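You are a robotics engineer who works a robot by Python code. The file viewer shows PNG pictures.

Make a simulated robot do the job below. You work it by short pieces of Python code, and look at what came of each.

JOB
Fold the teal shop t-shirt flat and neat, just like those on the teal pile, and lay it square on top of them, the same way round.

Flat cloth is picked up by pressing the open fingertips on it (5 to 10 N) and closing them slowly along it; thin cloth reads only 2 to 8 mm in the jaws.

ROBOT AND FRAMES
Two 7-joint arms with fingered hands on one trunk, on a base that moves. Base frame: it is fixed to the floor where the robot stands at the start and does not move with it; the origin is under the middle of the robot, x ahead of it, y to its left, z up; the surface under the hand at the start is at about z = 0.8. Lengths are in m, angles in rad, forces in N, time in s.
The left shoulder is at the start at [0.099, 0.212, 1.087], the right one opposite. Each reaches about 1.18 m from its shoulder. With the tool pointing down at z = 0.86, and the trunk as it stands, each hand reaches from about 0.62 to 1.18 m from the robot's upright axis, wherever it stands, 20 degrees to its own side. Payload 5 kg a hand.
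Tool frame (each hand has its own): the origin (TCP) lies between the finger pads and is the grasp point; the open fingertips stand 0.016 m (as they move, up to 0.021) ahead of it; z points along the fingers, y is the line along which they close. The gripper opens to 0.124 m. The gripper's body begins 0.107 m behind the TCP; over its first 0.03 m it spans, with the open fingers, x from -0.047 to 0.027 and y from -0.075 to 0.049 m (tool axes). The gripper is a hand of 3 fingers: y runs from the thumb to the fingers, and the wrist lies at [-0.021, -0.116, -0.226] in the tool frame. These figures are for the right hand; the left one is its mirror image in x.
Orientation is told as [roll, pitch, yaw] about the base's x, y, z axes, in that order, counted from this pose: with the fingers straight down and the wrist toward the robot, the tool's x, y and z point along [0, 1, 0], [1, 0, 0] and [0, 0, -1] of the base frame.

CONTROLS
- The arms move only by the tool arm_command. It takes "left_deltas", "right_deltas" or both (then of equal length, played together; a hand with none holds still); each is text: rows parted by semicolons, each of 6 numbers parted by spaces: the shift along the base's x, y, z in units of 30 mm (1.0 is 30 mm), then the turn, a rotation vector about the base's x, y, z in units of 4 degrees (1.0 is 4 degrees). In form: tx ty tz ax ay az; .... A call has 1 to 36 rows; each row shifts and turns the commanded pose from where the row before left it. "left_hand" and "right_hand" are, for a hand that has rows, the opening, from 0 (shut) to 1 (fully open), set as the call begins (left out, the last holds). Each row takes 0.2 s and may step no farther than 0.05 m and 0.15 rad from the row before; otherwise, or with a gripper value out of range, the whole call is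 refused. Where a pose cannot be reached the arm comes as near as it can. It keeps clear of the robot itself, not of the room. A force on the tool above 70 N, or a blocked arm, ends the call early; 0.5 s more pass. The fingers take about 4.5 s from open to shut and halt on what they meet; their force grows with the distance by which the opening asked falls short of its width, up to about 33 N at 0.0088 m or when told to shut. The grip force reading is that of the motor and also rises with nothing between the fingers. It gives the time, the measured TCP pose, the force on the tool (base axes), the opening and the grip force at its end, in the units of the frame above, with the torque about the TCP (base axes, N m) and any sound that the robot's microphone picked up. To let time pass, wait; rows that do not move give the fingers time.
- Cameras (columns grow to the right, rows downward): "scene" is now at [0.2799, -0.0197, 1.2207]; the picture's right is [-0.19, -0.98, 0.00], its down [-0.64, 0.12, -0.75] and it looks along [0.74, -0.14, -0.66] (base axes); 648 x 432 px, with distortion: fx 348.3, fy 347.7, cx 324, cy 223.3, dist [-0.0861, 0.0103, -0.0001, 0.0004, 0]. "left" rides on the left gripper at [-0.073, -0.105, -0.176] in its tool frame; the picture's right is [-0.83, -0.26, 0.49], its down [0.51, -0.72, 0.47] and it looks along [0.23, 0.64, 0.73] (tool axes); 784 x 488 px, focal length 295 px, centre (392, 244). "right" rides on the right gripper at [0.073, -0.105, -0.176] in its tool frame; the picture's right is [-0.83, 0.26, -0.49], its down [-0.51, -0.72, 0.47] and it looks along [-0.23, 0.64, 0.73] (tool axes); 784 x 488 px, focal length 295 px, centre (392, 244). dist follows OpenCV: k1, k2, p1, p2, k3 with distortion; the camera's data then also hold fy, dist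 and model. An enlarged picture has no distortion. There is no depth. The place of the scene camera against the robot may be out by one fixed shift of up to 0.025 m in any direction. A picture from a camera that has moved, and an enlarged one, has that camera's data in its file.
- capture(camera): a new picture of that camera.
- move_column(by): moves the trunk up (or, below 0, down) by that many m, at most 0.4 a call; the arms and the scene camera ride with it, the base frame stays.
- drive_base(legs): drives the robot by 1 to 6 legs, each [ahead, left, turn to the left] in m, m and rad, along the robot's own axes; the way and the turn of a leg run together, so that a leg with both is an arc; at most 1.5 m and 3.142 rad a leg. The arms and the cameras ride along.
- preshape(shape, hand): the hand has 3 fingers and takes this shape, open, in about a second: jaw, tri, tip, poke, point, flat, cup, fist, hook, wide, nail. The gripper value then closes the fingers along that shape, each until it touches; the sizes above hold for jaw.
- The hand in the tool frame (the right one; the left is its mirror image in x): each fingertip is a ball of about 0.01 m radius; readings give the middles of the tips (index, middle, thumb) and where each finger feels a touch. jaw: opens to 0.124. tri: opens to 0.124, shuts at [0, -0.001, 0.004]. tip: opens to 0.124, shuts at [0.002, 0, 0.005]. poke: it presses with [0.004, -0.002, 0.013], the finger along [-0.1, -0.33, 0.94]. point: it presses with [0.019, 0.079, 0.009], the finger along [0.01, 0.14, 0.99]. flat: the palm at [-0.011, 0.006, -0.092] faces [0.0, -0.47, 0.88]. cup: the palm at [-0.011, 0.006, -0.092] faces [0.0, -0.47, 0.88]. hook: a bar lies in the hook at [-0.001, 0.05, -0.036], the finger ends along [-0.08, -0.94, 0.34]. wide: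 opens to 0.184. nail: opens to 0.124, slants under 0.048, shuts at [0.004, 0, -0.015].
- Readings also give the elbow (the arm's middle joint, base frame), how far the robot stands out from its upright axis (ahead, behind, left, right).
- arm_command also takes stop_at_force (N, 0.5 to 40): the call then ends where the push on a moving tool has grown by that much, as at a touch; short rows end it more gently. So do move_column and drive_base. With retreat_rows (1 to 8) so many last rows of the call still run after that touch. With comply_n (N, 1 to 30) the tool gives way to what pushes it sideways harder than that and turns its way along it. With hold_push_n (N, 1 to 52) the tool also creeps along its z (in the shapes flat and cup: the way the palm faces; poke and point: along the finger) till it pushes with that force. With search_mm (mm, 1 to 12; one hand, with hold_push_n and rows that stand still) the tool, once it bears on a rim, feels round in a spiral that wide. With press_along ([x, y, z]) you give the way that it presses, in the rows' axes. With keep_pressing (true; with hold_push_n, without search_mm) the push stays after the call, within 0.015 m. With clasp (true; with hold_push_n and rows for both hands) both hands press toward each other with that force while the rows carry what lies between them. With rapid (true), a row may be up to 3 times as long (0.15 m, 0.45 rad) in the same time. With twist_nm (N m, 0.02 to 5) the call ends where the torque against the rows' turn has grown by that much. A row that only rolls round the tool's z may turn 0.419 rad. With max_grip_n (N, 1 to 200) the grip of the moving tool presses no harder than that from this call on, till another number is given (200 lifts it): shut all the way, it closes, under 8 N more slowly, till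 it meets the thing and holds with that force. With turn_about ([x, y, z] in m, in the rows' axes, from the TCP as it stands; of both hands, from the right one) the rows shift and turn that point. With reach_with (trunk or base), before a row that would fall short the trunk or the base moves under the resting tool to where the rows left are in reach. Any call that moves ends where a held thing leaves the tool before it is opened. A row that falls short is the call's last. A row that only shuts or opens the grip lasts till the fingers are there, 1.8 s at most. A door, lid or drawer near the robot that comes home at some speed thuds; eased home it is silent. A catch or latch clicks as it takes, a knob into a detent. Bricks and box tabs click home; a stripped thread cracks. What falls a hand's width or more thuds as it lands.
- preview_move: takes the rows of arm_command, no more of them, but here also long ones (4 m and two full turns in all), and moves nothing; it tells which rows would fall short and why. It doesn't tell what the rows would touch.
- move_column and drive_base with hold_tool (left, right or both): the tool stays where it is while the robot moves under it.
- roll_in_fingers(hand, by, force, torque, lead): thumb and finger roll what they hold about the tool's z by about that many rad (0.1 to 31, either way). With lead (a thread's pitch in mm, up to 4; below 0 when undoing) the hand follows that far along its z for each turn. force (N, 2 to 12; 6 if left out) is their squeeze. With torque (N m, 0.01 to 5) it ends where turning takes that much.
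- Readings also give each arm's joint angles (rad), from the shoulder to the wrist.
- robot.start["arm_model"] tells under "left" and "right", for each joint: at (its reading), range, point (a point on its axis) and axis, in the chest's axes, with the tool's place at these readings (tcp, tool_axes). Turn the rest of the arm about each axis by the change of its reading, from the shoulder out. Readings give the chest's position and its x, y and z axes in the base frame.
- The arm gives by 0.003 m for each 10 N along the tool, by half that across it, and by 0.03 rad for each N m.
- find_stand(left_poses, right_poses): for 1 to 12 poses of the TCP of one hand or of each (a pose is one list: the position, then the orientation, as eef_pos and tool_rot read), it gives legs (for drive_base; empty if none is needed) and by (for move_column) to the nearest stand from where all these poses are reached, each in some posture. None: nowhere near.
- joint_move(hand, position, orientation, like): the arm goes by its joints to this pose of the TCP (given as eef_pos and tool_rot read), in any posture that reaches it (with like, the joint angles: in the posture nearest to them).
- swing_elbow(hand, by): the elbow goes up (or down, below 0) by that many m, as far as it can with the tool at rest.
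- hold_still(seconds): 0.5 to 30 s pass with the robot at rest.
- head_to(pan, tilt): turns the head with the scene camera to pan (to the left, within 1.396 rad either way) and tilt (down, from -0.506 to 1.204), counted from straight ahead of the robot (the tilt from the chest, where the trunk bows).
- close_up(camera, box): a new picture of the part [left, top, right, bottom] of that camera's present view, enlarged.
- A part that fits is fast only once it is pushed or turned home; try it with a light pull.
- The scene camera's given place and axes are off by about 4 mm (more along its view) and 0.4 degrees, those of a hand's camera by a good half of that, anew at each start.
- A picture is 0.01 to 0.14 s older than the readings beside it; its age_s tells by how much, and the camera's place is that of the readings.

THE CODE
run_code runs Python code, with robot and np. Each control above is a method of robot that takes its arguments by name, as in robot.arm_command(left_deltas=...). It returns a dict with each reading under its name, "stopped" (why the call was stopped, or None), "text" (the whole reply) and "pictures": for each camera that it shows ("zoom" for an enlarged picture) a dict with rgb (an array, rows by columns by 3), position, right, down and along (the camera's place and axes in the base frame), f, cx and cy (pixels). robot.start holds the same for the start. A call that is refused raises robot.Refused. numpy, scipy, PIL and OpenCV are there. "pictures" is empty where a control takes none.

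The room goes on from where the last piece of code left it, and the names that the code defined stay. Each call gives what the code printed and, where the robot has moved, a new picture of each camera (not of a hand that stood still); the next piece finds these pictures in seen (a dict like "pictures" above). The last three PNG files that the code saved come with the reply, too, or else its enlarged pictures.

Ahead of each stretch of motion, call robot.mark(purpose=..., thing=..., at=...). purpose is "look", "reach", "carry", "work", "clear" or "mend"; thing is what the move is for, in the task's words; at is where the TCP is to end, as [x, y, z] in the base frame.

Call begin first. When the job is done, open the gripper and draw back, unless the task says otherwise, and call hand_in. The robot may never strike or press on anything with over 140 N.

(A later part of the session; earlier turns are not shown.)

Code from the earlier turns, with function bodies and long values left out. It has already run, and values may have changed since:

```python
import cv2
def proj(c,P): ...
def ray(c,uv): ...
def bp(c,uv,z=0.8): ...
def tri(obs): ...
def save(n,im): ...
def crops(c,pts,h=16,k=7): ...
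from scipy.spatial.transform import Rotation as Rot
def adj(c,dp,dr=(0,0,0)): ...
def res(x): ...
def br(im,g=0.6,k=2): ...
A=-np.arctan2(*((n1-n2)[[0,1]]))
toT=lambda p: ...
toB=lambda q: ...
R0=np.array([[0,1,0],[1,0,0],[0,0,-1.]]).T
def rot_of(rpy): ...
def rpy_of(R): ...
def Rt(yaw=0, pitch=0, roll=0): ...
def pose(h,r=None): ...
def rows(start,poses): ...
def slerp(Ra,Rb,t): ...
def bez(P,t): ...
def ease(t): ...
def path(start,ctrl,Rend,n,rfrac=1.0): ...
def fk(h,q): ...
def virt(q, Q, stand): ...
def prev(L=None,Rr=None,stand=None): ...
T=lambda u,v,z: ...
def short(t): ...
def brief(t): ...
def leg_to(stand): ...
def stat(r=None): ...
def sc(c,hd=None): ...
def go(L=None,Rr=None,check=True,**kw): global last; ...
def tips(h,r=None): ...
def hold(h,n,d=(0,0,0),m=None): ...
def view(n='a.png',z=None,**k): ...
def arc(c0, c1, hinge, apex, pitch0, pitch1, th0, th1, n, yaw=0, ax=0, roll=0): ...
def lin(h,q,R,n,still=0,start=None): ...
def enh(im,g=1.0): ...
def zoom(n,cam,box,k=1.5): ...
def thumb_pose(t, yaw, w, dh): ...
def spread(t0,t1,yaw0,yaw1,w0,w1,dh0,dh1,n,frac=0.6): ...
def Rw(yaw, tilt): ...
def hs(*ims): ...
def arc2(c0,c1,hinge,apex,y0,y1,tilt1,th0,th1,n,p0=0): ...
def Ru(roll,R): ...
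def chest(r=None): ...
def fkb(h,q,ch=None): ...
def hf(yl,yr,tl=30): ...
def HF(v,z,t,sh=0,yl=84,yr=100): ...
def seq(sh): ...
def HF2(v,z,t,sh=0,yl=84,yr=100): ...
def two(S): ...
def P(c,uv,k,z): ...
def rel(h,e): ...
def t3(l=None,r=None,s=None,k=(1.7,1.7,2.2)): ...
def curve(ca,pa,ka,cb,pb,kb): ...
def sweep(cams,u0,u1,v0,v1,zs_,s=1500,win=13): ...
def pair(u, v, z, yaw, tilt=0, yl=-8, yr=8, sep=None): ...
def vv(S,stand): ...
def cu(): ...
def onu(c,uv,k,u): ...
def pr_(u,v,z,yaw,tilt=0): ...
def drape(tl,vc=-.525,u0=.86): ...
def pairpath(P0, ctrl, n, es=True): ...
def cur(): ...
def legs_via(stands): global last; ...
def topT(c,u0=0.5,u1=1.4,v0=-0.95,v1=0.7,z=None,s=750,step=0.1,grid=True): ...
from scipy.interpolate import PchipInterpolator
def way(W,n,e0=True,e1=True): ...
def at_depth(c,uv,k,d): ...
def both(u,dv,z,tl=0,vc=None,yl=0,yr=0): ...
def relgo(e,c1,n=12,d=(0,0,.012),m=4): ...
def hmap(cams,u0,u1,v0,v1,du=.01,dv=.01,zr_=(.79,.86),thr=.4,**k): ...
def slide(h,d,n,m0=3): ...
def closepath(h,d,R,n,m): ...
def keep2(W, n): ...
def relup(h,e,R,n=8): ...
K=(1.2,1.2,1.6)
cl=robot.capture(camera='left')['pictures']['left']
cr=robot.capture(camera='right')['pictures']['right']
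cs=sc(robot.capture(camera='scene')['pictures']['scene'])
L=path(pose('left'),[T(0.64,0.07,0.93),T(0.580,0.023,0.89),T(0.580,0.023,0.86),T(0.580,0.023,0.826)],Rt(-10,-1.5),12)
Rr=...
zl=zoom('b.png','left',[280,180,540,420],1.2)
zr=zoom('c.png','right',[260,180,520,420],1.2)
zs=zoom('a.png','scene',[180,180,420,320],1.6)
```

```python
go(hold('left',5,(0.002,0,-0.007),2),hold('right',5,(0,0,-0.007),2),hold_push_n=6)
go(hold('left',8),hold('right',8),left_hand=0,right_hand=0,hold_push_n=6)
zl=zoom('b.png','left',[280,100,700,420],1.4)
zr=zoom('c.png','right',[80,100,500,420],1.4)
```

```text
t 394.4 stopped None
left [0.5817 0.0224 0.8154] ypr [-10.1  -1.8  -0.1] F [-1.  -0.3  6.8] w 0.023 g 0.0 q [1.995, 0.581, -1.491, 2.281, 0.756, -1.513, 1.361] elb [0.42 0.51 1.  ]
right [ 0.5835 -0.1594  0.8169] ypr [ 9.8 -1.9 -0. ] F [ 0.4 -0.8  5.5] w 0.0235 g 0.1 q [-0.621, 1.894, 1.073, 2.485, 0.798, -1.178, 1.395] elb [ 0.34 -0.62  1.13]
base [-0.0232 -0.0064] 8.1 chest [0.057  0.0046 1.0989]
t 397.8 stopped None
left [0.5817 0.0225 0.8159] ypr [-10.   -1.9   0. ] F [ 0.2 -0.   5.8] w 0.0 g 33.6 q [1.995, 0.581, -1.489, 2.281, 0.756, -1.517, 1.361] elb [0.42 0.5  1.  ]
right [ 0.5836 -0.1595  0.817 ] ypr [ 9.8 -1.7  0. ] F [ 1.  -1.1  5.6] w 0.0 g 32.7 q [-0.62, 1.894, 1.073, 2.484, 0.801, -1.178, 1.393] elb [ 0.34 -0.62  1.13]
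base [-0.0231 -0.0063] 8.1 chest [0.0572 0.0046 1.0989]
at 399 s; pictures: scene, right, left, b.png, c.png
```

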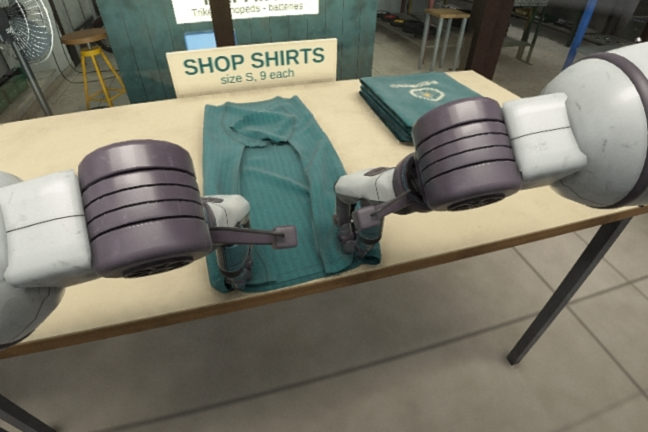

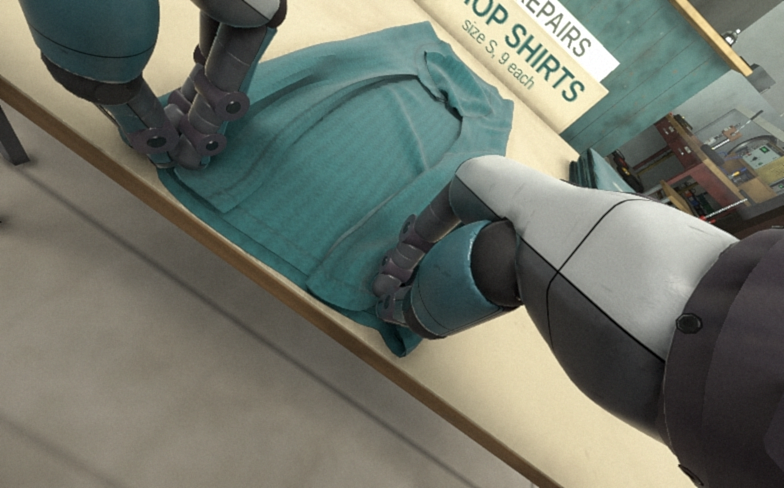

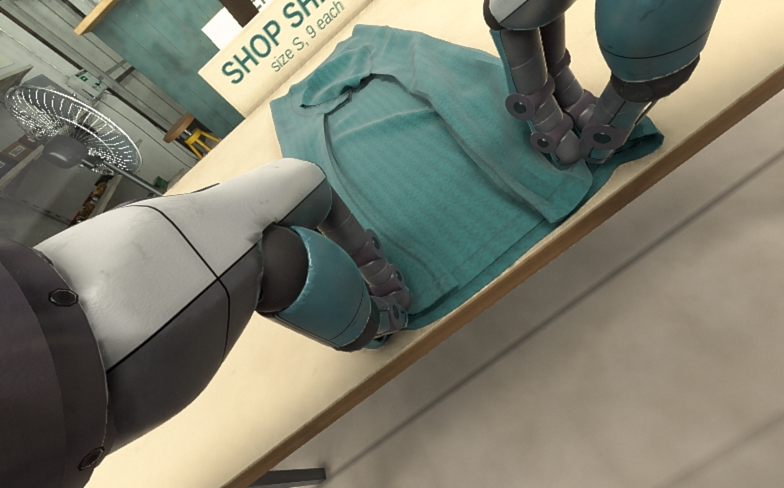

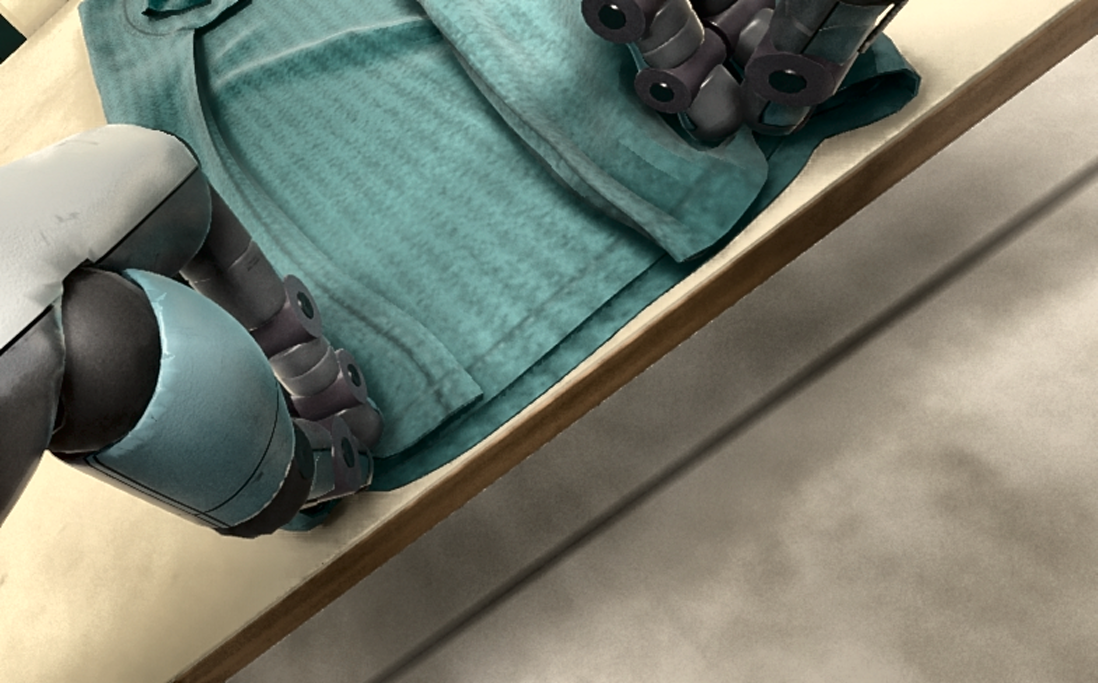

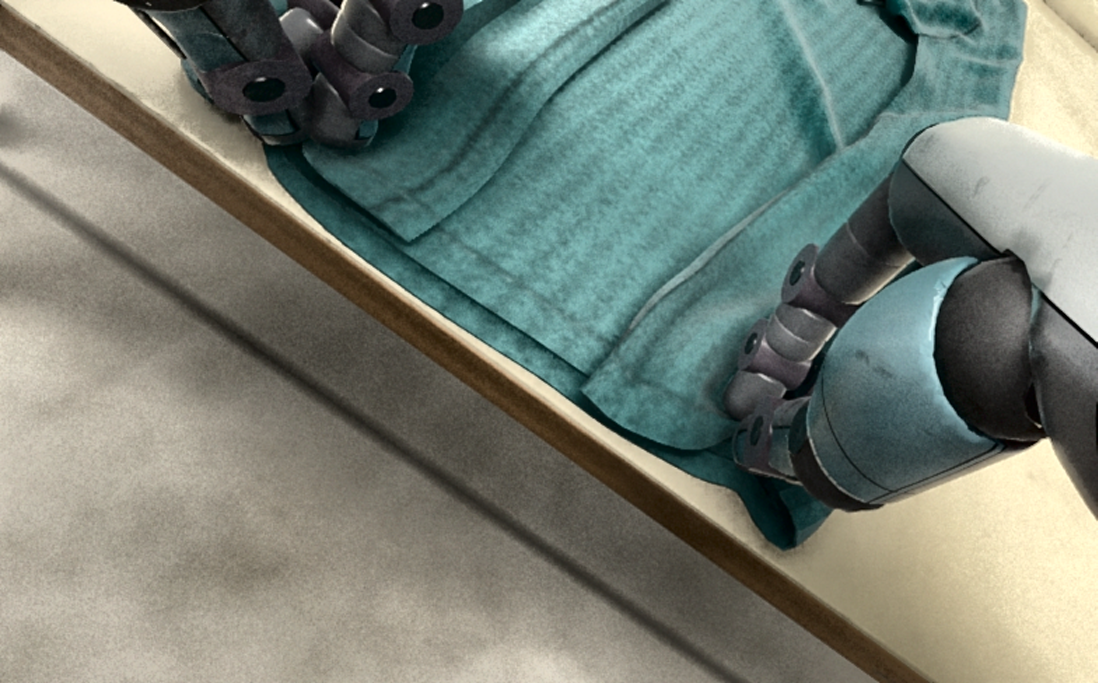

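```python
robot.mark(purpose='work',thing='teal t-shirt, fold the hem up to the shoulders',at=list(map(float,T(1.203,-0.161,0.835))))
def way2(W,n,vc_,sep,yl,yr):
    a,b=toT(pose('left')[0]),toT(pose('right')[0]);c=(a+b)/2;s0=a[1]-b[1]
    e=Rot.from_matrix(pose('left')[1]@R0.T).as_euler('ZYX');t0=np.degrees(e[1])
    y0=[np.degrees(Rot.from_matrix(pose(h)[1]@R0.T).as_euler('ZYX')[0]-A) for h in('left','right')]
    W=np.array([[c[0],c[2],t0]]+[list(w) for w in W],float);s=np.r_[0,np.cumsum(np.linalg.norm(np.diff(W[:,:2],axis=0),axis=1)+1e-6)];f=PchipInterpolator(s,W)
    L=[];Rr=[];du=(a[0]-b[0])/2
    for i in range(1,n+1):
        k=ease(i/n);u,z,t=f(s[-1]*k);v=c[1]+(vc_-c[1])*k;h=(s0+(sep-s0)*k)/2
        L.append((T(u+du*(1-k),v+h,z),Rw(y0[0]+(yl-y0[0])*k,t)));Rr.append((T(u-du*(1-k),v-h,z),Rw(y0[1]+(yr-y0[1])*k,t)))
    return L,Rr
L,Rr=way2([(0.592,0.87,-3),(0.655,0.97,-5),(0.76,1.04,0)],14,-0.0685,0.186,-10,10)
go(L,Rr)
zs=zoom('a.png','scene',[120,20,480,300],1.6)
cl=robot.capture(camera='left')['pictures']['left'];save('b.png',cv2.resize(enh(cl['rgb']),None,fx=1.5,fy=1.5,interpolation=cv2.INTER_CUBIC))
cr=robot.capture(camera='right')['pictures']['right'];save('c.png',cv2.resize(enh(cr['rgb']),None,fx=1.5,fy=1.5,interpolation=cv2.INTER_CUBIC))
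```

```text
t 402.8 stopped None
left [0.7596 0.0251 1.0379] ypr [-10.1   0.    0. ] F [-0.4 -0.1 -0.7] w 0.0 g 33.0 q [2.262, 0.428, -1.272, 1.744, 1.145, -1.515, 0.953] elb [0.46 0.44 1.13]
right [ 0.7597 -0.1614  1.0369] ypr [10.2 -0.3  0.2] F [ 0.  -0.4 -0.6] w 0.0 g 33.3 q [-0.377, 2.098, 1.257, 1.962, 1.389, -1.21, 0.925] elb [ 0.39 -0.56  1.22]
base [-0.0232 -0.0064] 8.1 chest [0.0578 0.0045 1.0996]
at 403 s; pictures: scene, right, left, a.png, b.png, c.png
```

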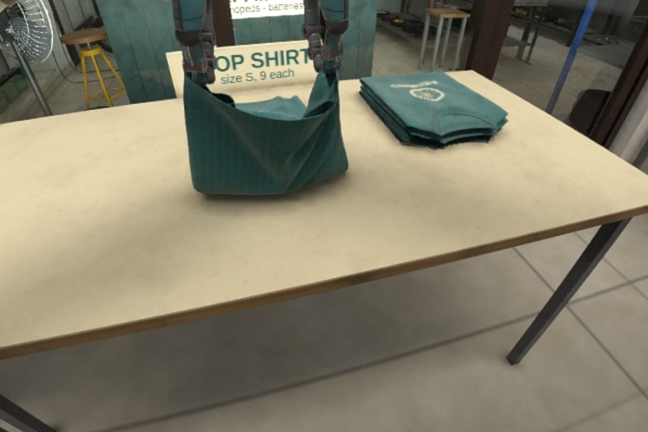

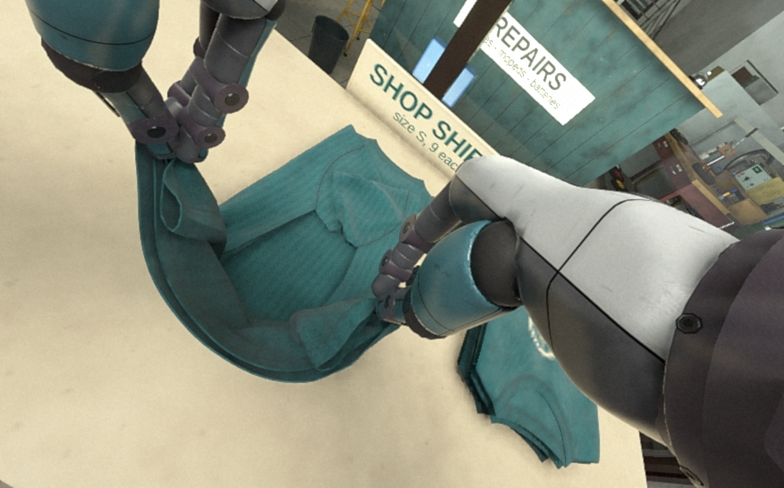

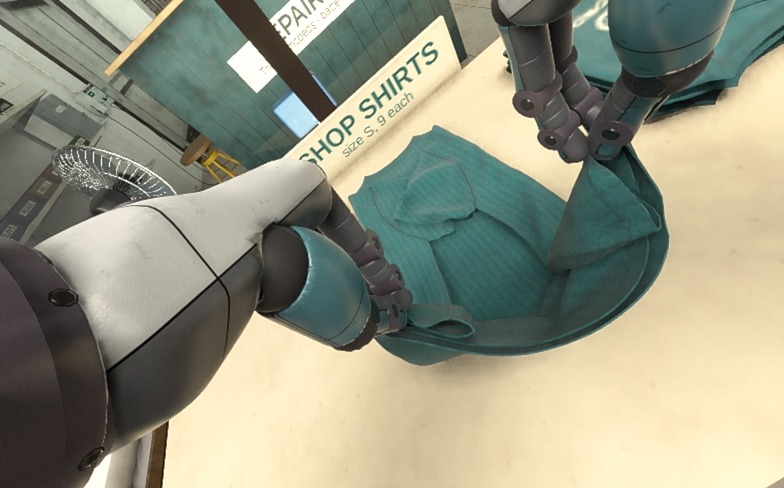

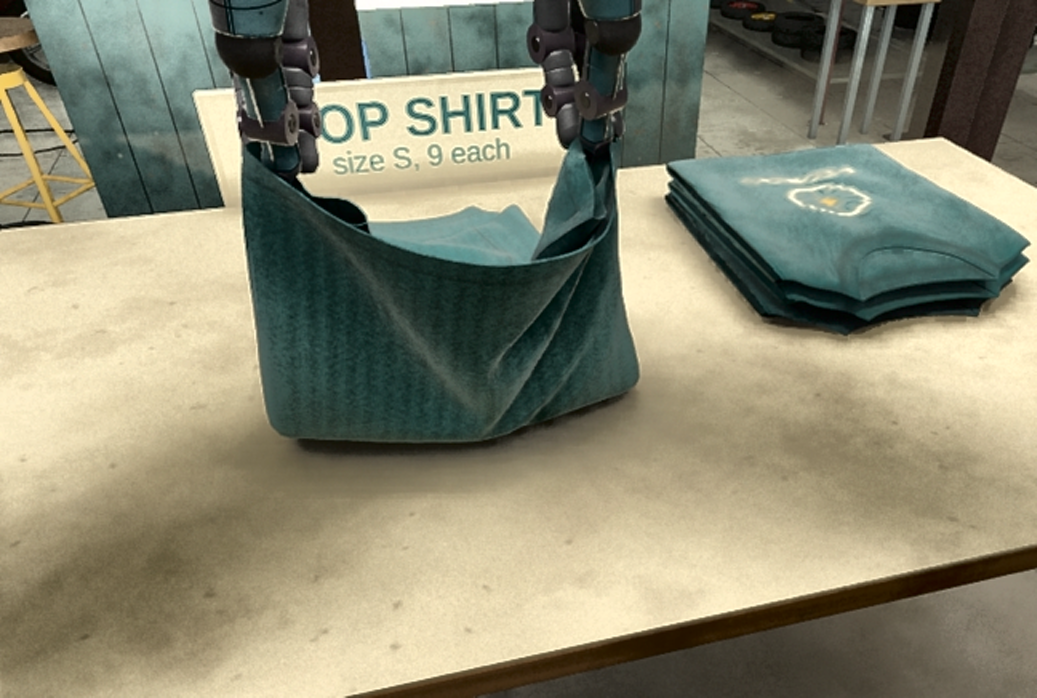

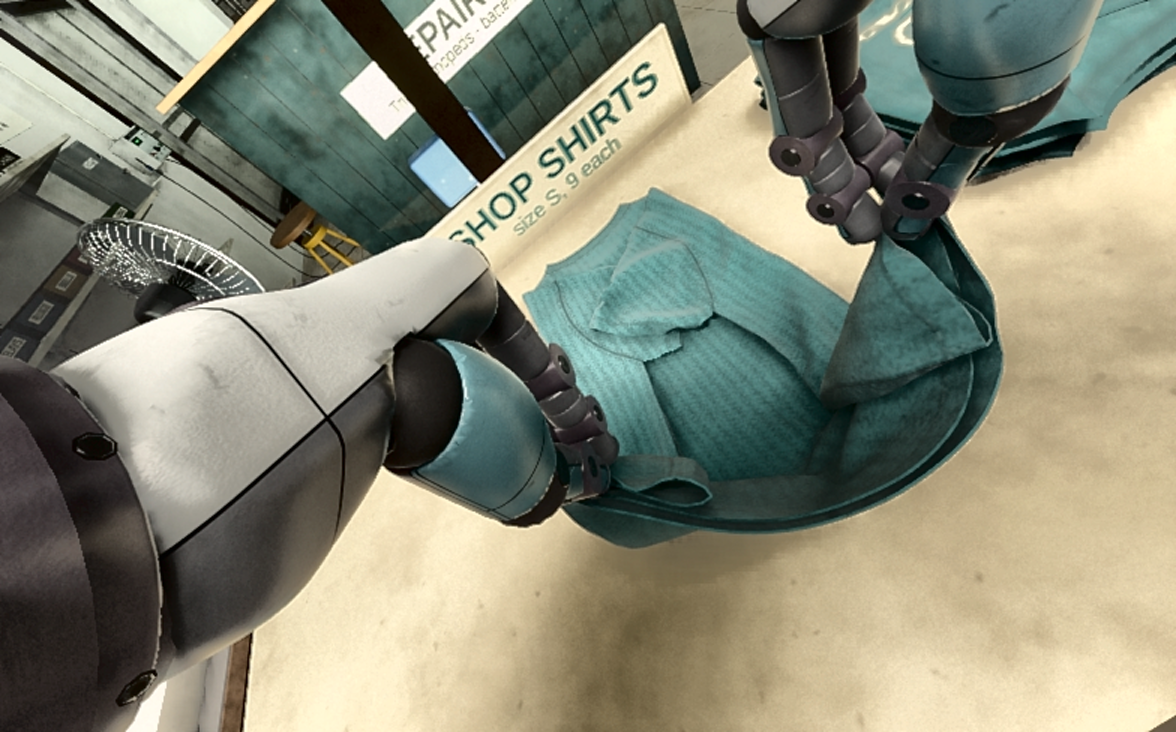

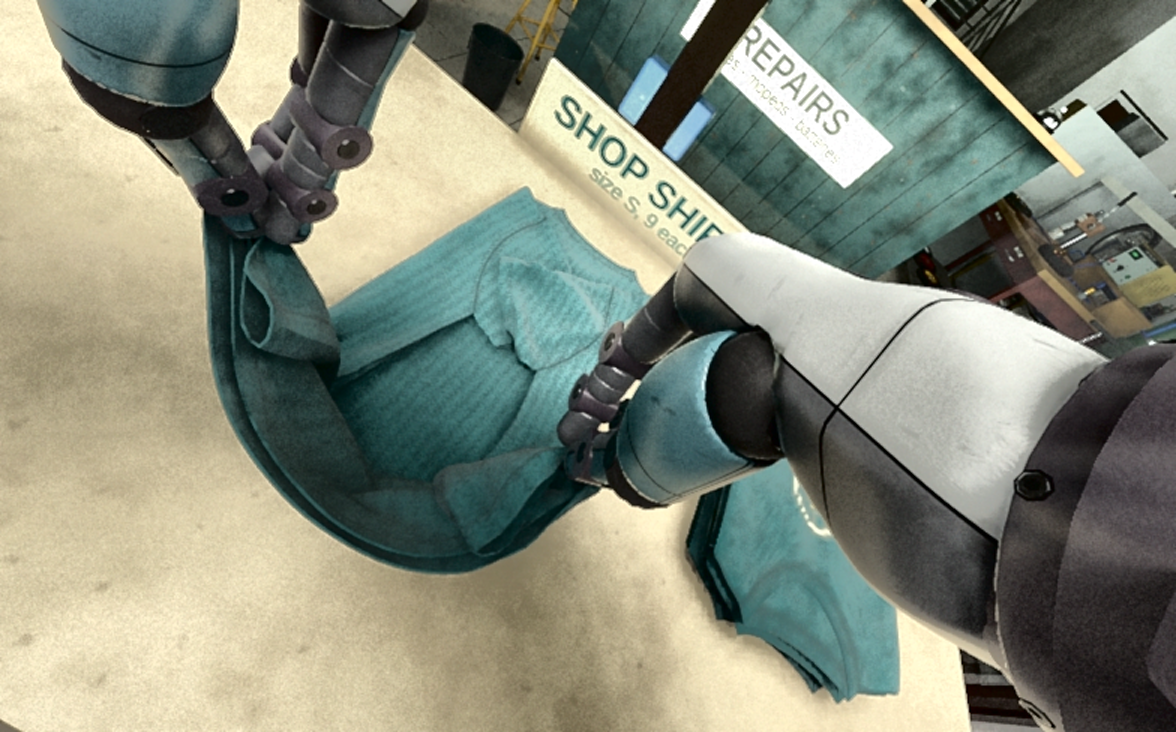

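```python
def way3(W,n,vc_,y=None):
    # rows (u,z,sep,tilt); yaws stay or go to y
    a,b=toT(pose('left')[0]),toT(pose('right')[0]);c=(a+b)/2
    E=[Rot.from_matrix(pose(h)[1]@R0.T) for h in('left','right')]
    y0=[np.degrees(e.as_euler('ZYX')[0]-A) for e in E];y=y or y0
    t0=np.degrees(E[0].as_euler('ZYX')[1])
    W=np.array([[c[0],c[2],a[1]-b[1],t0]]+[list(w) for w in W],float)
    s=np.r_[0,np.cumsum(np.linalg.norm(np.diff(W[:,:3],axis=0)*[1,1,.5],axis=1)+1e-6)];f=PchipInterpolator(s,W)
    L=[];Rr=[]
    for i in range(1,n+1):
        k=ease(i/n);u,z,sp,t=f(s[-1]*k);v=c[1]+(vc_-c[1])*k
        L.append((T(u,v+sp/2,z),Rw(y0[0]+(y[0]-y0[0])*k,t)));Rr.append((T(u,v-sp/2,z),Rw(y0[1]+(y[1]-y0[1])*k,t)))
    return L,Rr
robot.mark(purpose='mend',thing='hem of the teal t-shirt, lay it back',at=list(map(float,T(0.58,-0.161,0.824))))
L,Rr=way3([(0.665,0.985,0.25,-4),(0.605,0.91,0.272,-4),(0.585,0.862,0.268,-2)],14,-0.0695)
go(L,Rr)
zs=zoom('a.png','scene',[160,120,460,330],1.6)
cl=robot.capture(camera='left')['pictures']['left'];save('b.png',cv2.resize(enh(cl['rgb']),None,fx=1.5,fy=1.5,interpolation=cv2.INTER_CUBIC))
cr=robot.capture(camera='right')['pictures']['right'];save('c.png',cv2.resize(enh(cr['rgb']),None,fx=1.5,fy=1.5,interpolation=cv2.INTER_CUBIC))
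```

```text
t 406.1 stopped None
left [0.5851 0.0654 0.8615] ypr [-10.1  -1.6   0.6] F [-0.2 -0.1 -0.9] w 0.0 g 33.5 q [2.044, 0.672, -1.412, 2.311, 0.869, -1.518, 1.281] elb [0.4  0.54 1.03]
right [ 0.5849 -0.2033  0.8612] ypr [10.1 -1.5 -0.4] F [-0.1 -0.4 -0.3] w 0.0 g 33.0 q [-0.485, 1.763, 1.077, 2.484, 0.96, -1.182, 1.201] elb [ 0.28 -0.65  1.12]
base [-0.0231 -0.0063] 8.1 chest [0.0584 0.0046 1.0982]
at 406 s; pictures: scene, right, left, a.png, b.png, c.png
```

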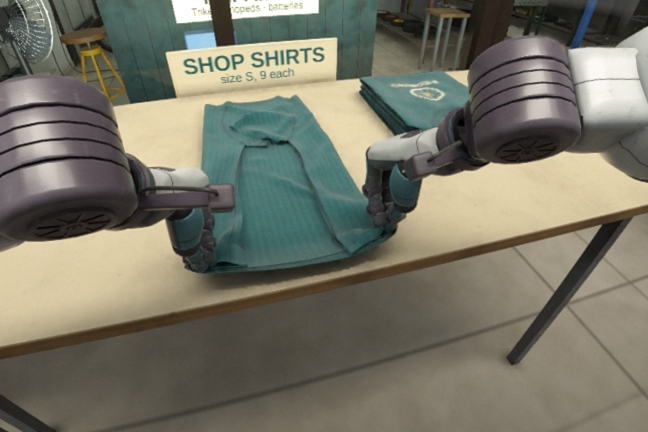

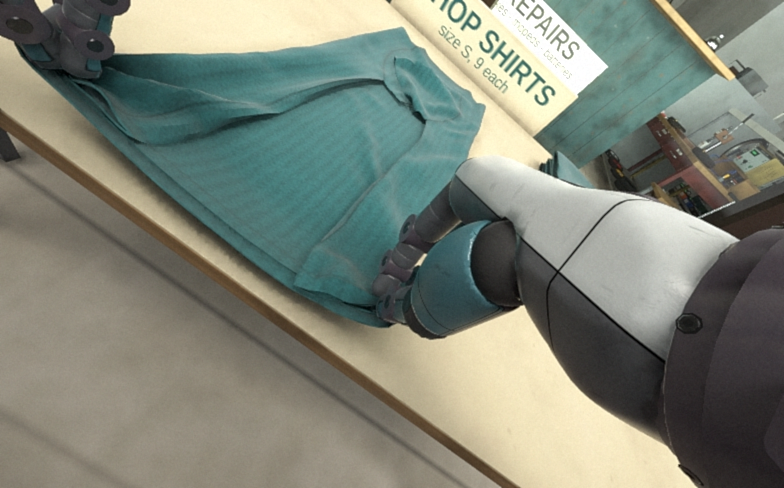

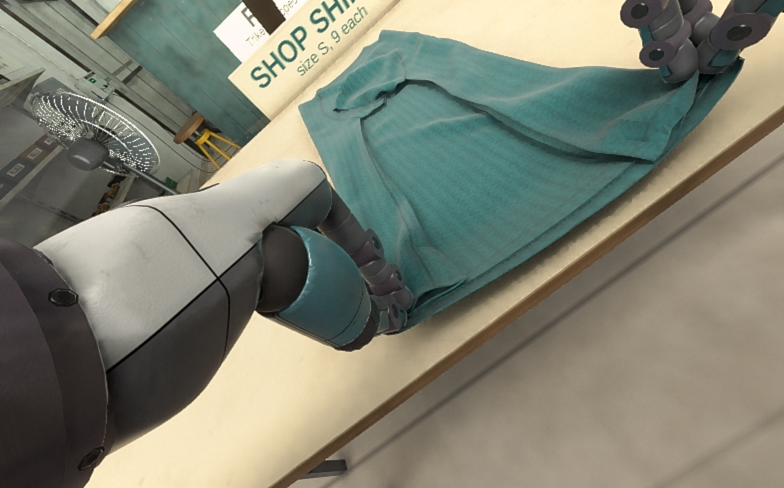

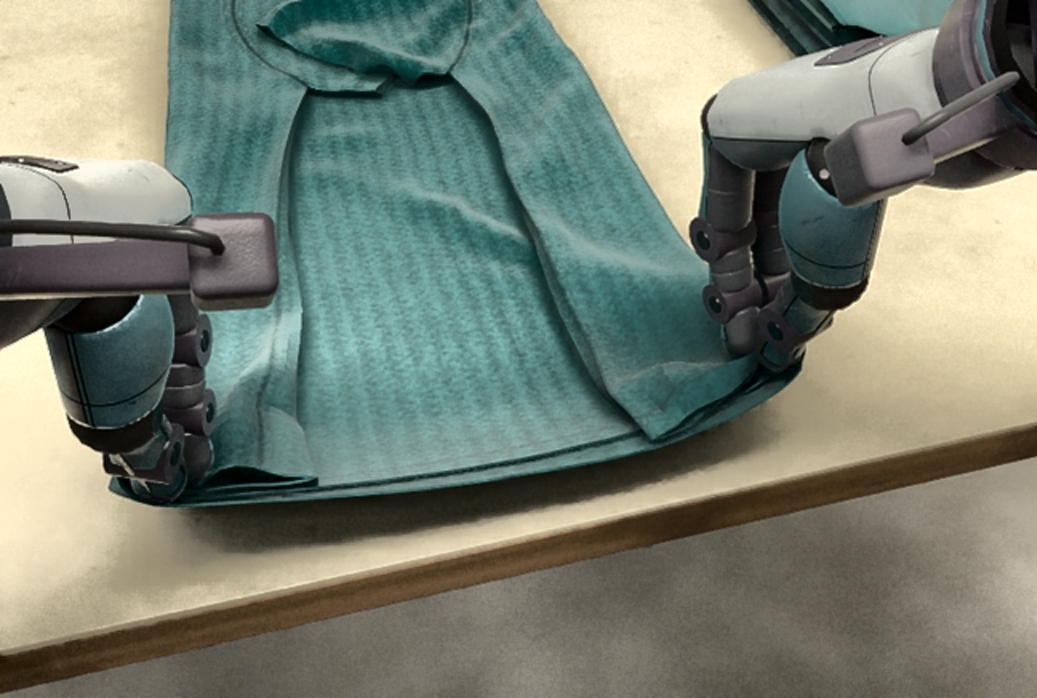

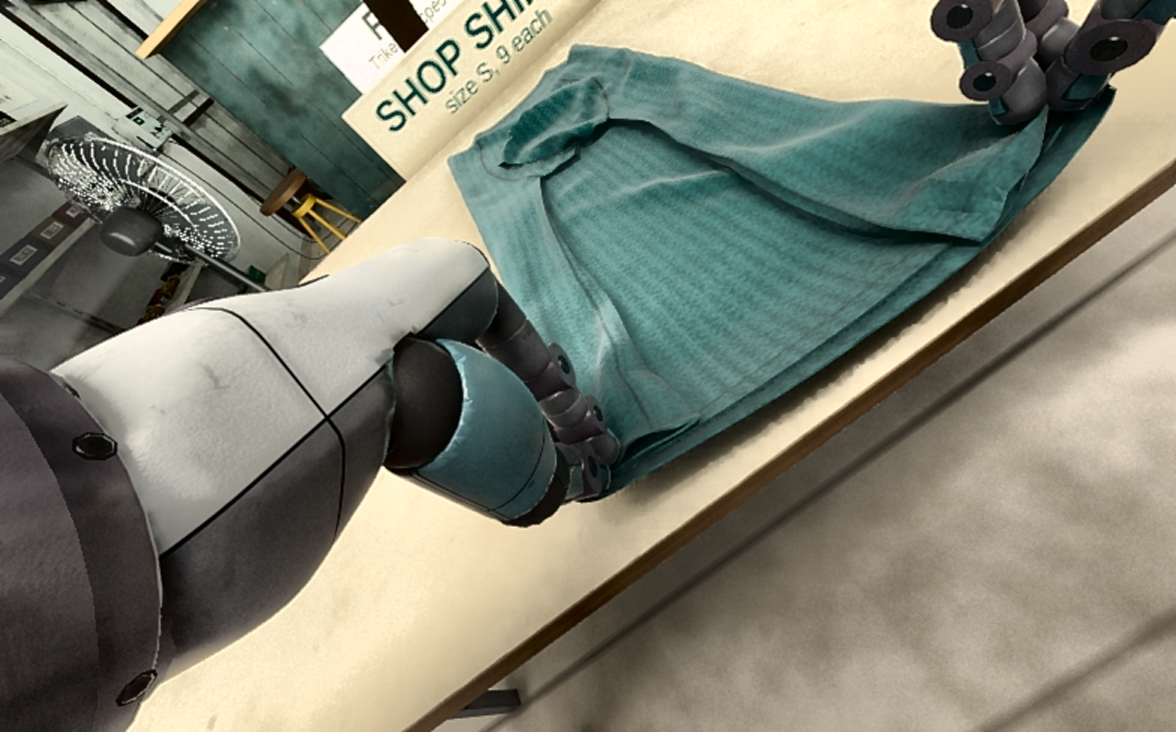

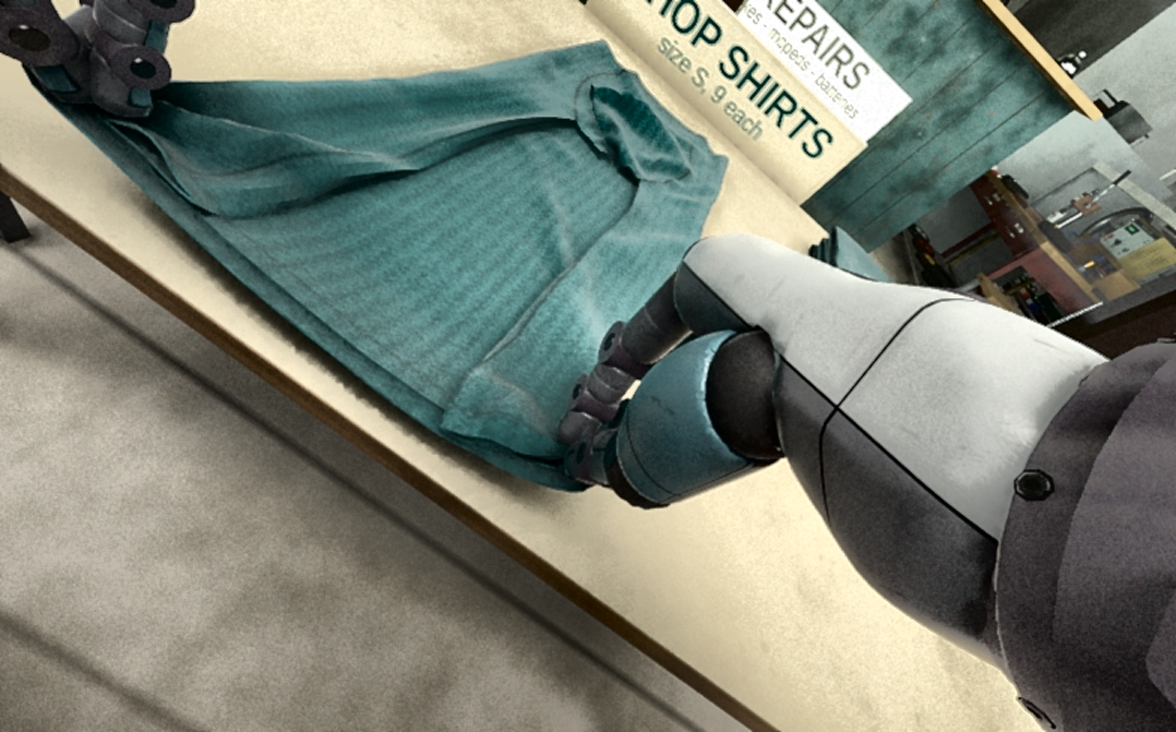

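```python
L,Rr=way3([(0.580,0.846,0.25,-1),(0.577,0.840,0.205,0),(0.576,0.825,0.178,0)],10,-0.0695)
go(L,Rr)
zs=zoom('a.png','scene',[160,120,460,330],1.6)
view('b.png',u0=0.5,u1=1.35,v0=-0.35,v1=0.2,s=1200)
cr=robot.capture(camera='right')['pictures']['right'];save('c.png',cv2.resize(enh(cr['rgb']),None,fx=1.5,fy=1.5,interpolation=cv2.INTER_CUBIC))
```

```text
t 408.9 stopped None
left [0.5758 0.0186 0.8257] ypr [-10.    0.   -0.3] F [-0.2  0.2  0. ] w 0.0 g 32.7 q [2.002, 0.567, -1.459, 2.279, 0.812, -1.543, 1.356] elb [0.42 0.5  1.01]
right [ 0.5763 -0.159   0.8266] ypr [10.1 -0.2  0.1] F [ 0.  -1.2  1.3] w 0.0 g 32.7 q [-0.59, 1.892, 1.08, 2.491, 0.869, -1.192, 1.368] elb [ 0.34 -0.62  1.13]
base [-0.0232 -0.0064] 8.1 chest [0.0578 0.0047 1.0987]
at 409 s; pictures: scene, right, left, a.png, b.png, c.png
```

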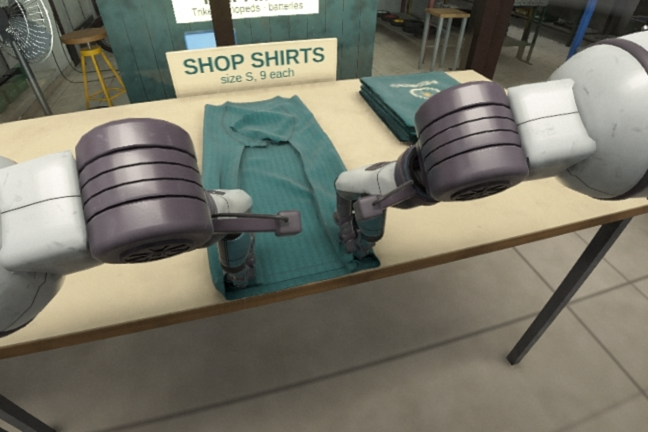

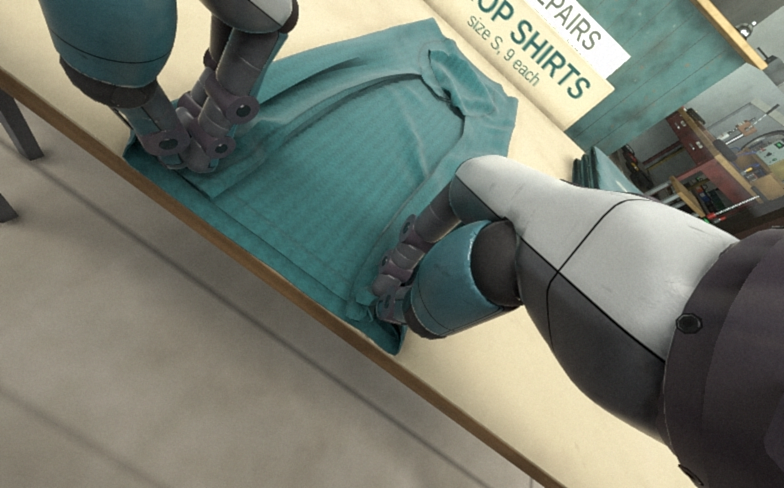

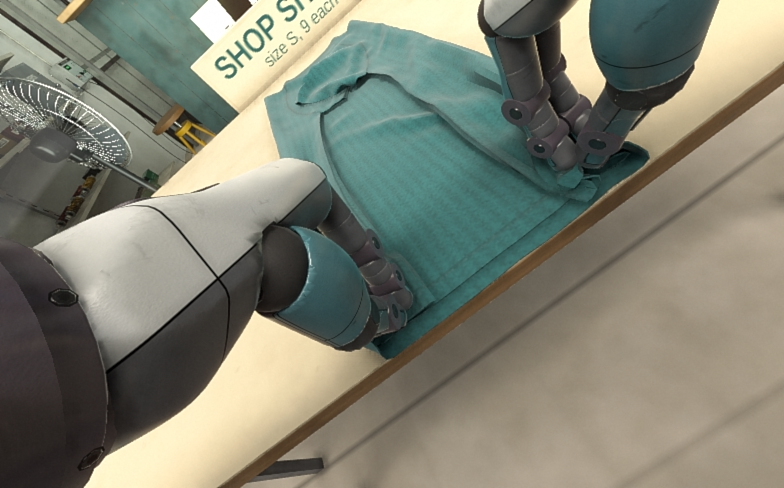

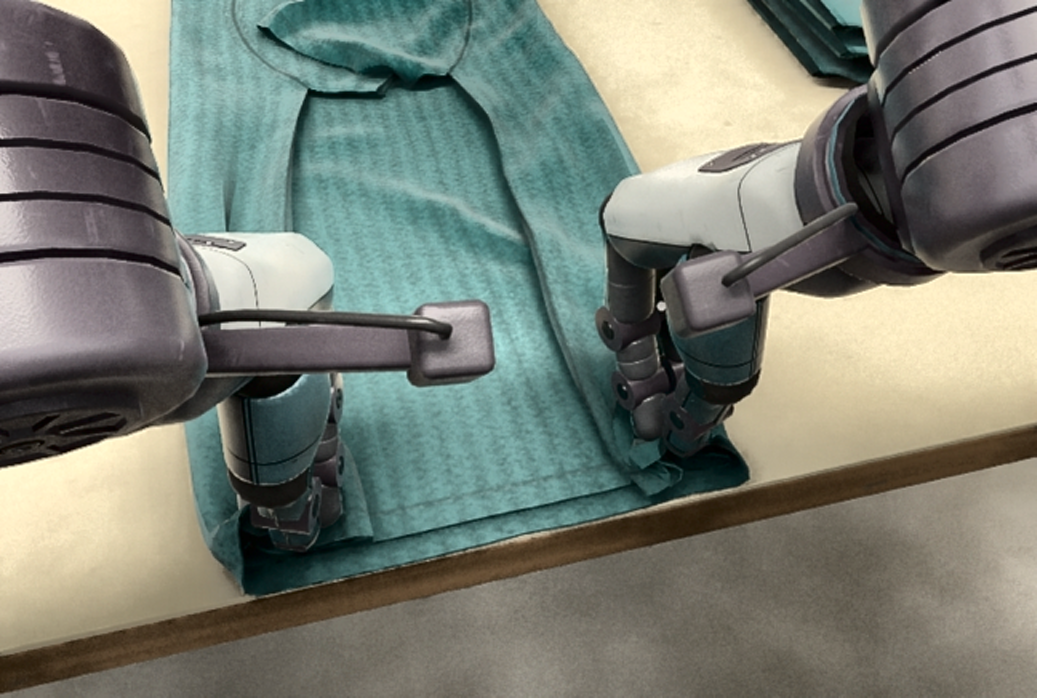

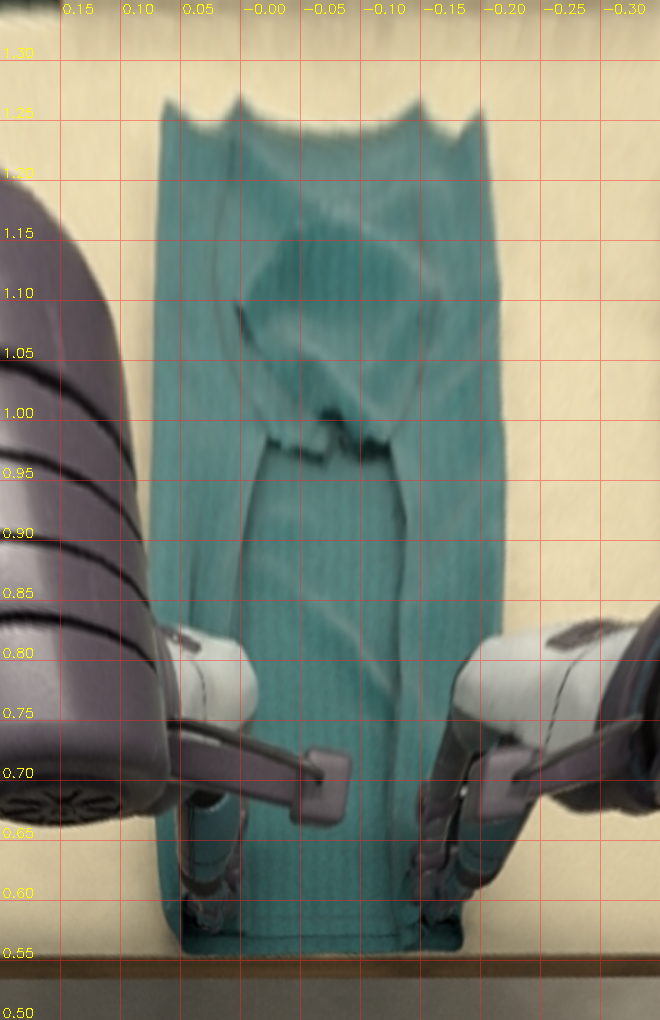

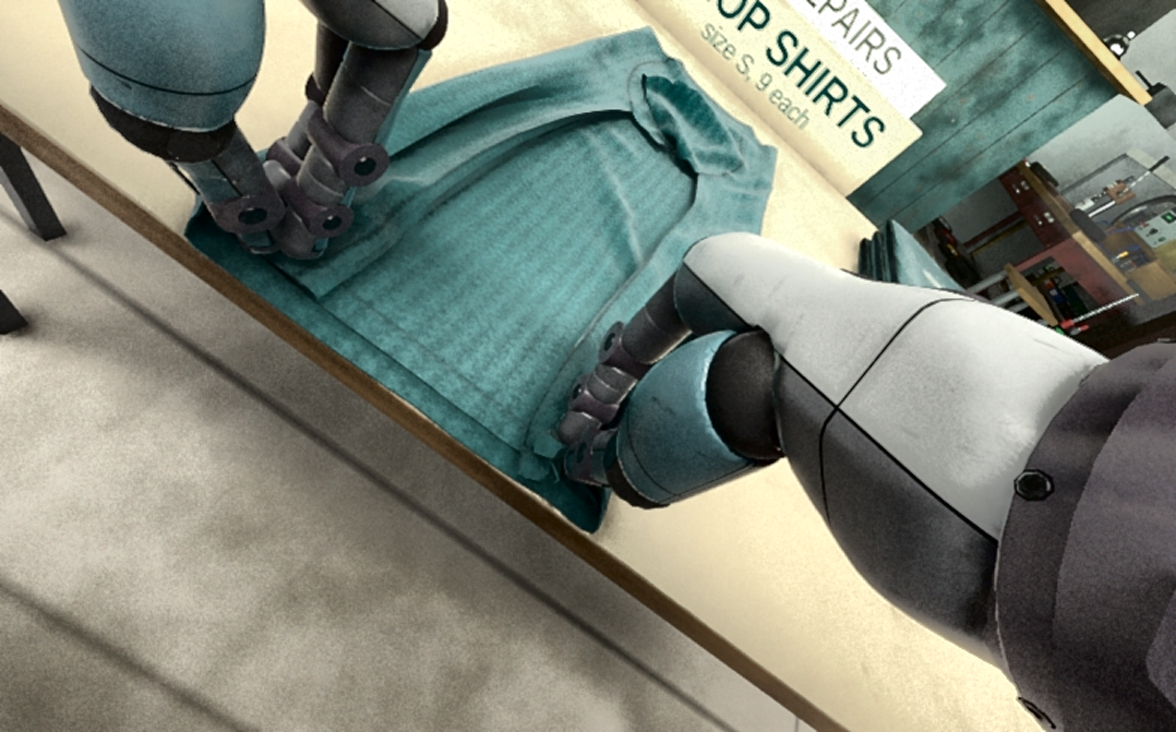

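```python
L,Rr=way3([(0.580,0.865,0.19,0),(0.590,0.892,0.165,0),(0.592,0.89,0.128,0)],10,-0.0695,y=(-27,27))
go(L,Rr)
zs=zoom('a.png','scene',[160,120,460,330],1.6)
cl=robot.capture(camera='left')['pictures']['left'];save('b.png',cv2.resize(enh(cl['rgb']),None,fx=1.5,fy=1.5,interpolation=cv2.INTER_CUBIC))
cr=robot.capture(camera='right')['pictures']['right'];save('c.png',cv2.resize(enh(cr['rgb']),None,fx=1.5,fy=1.5,interpolation=cv2.INTER_CUBIC))
```

```text
t 411.9 stopped None
left [ 0.5917 -0.0055  0.89  ] ypr [-26.9   0.    0.2] F [-0.3 -0.1 -0.7] w 0.0 g 33.1 q [2.082, 0.559, -1.377, 2.21, 1.014, -1.398, 1.033] elb [0.43 0.5  1.04]
right [ 0.5916 -0.1334  0.8893] ypr [26.9  0.3 -0.1] F [-0.2 -0.6 -0.4] w 0.0 g 32.6 q [-0.459, 1.909, 1.119, 2.414, 1.154, -1.051, 0.979] elb [ 0.34 -0.61  1.16]
base [-0.0232 -0.0064] 8.1 chest [0.0579 0.0046 1.0985]
at 414 s; pictures: scene, right, left, a.png, b.png, c.png
```

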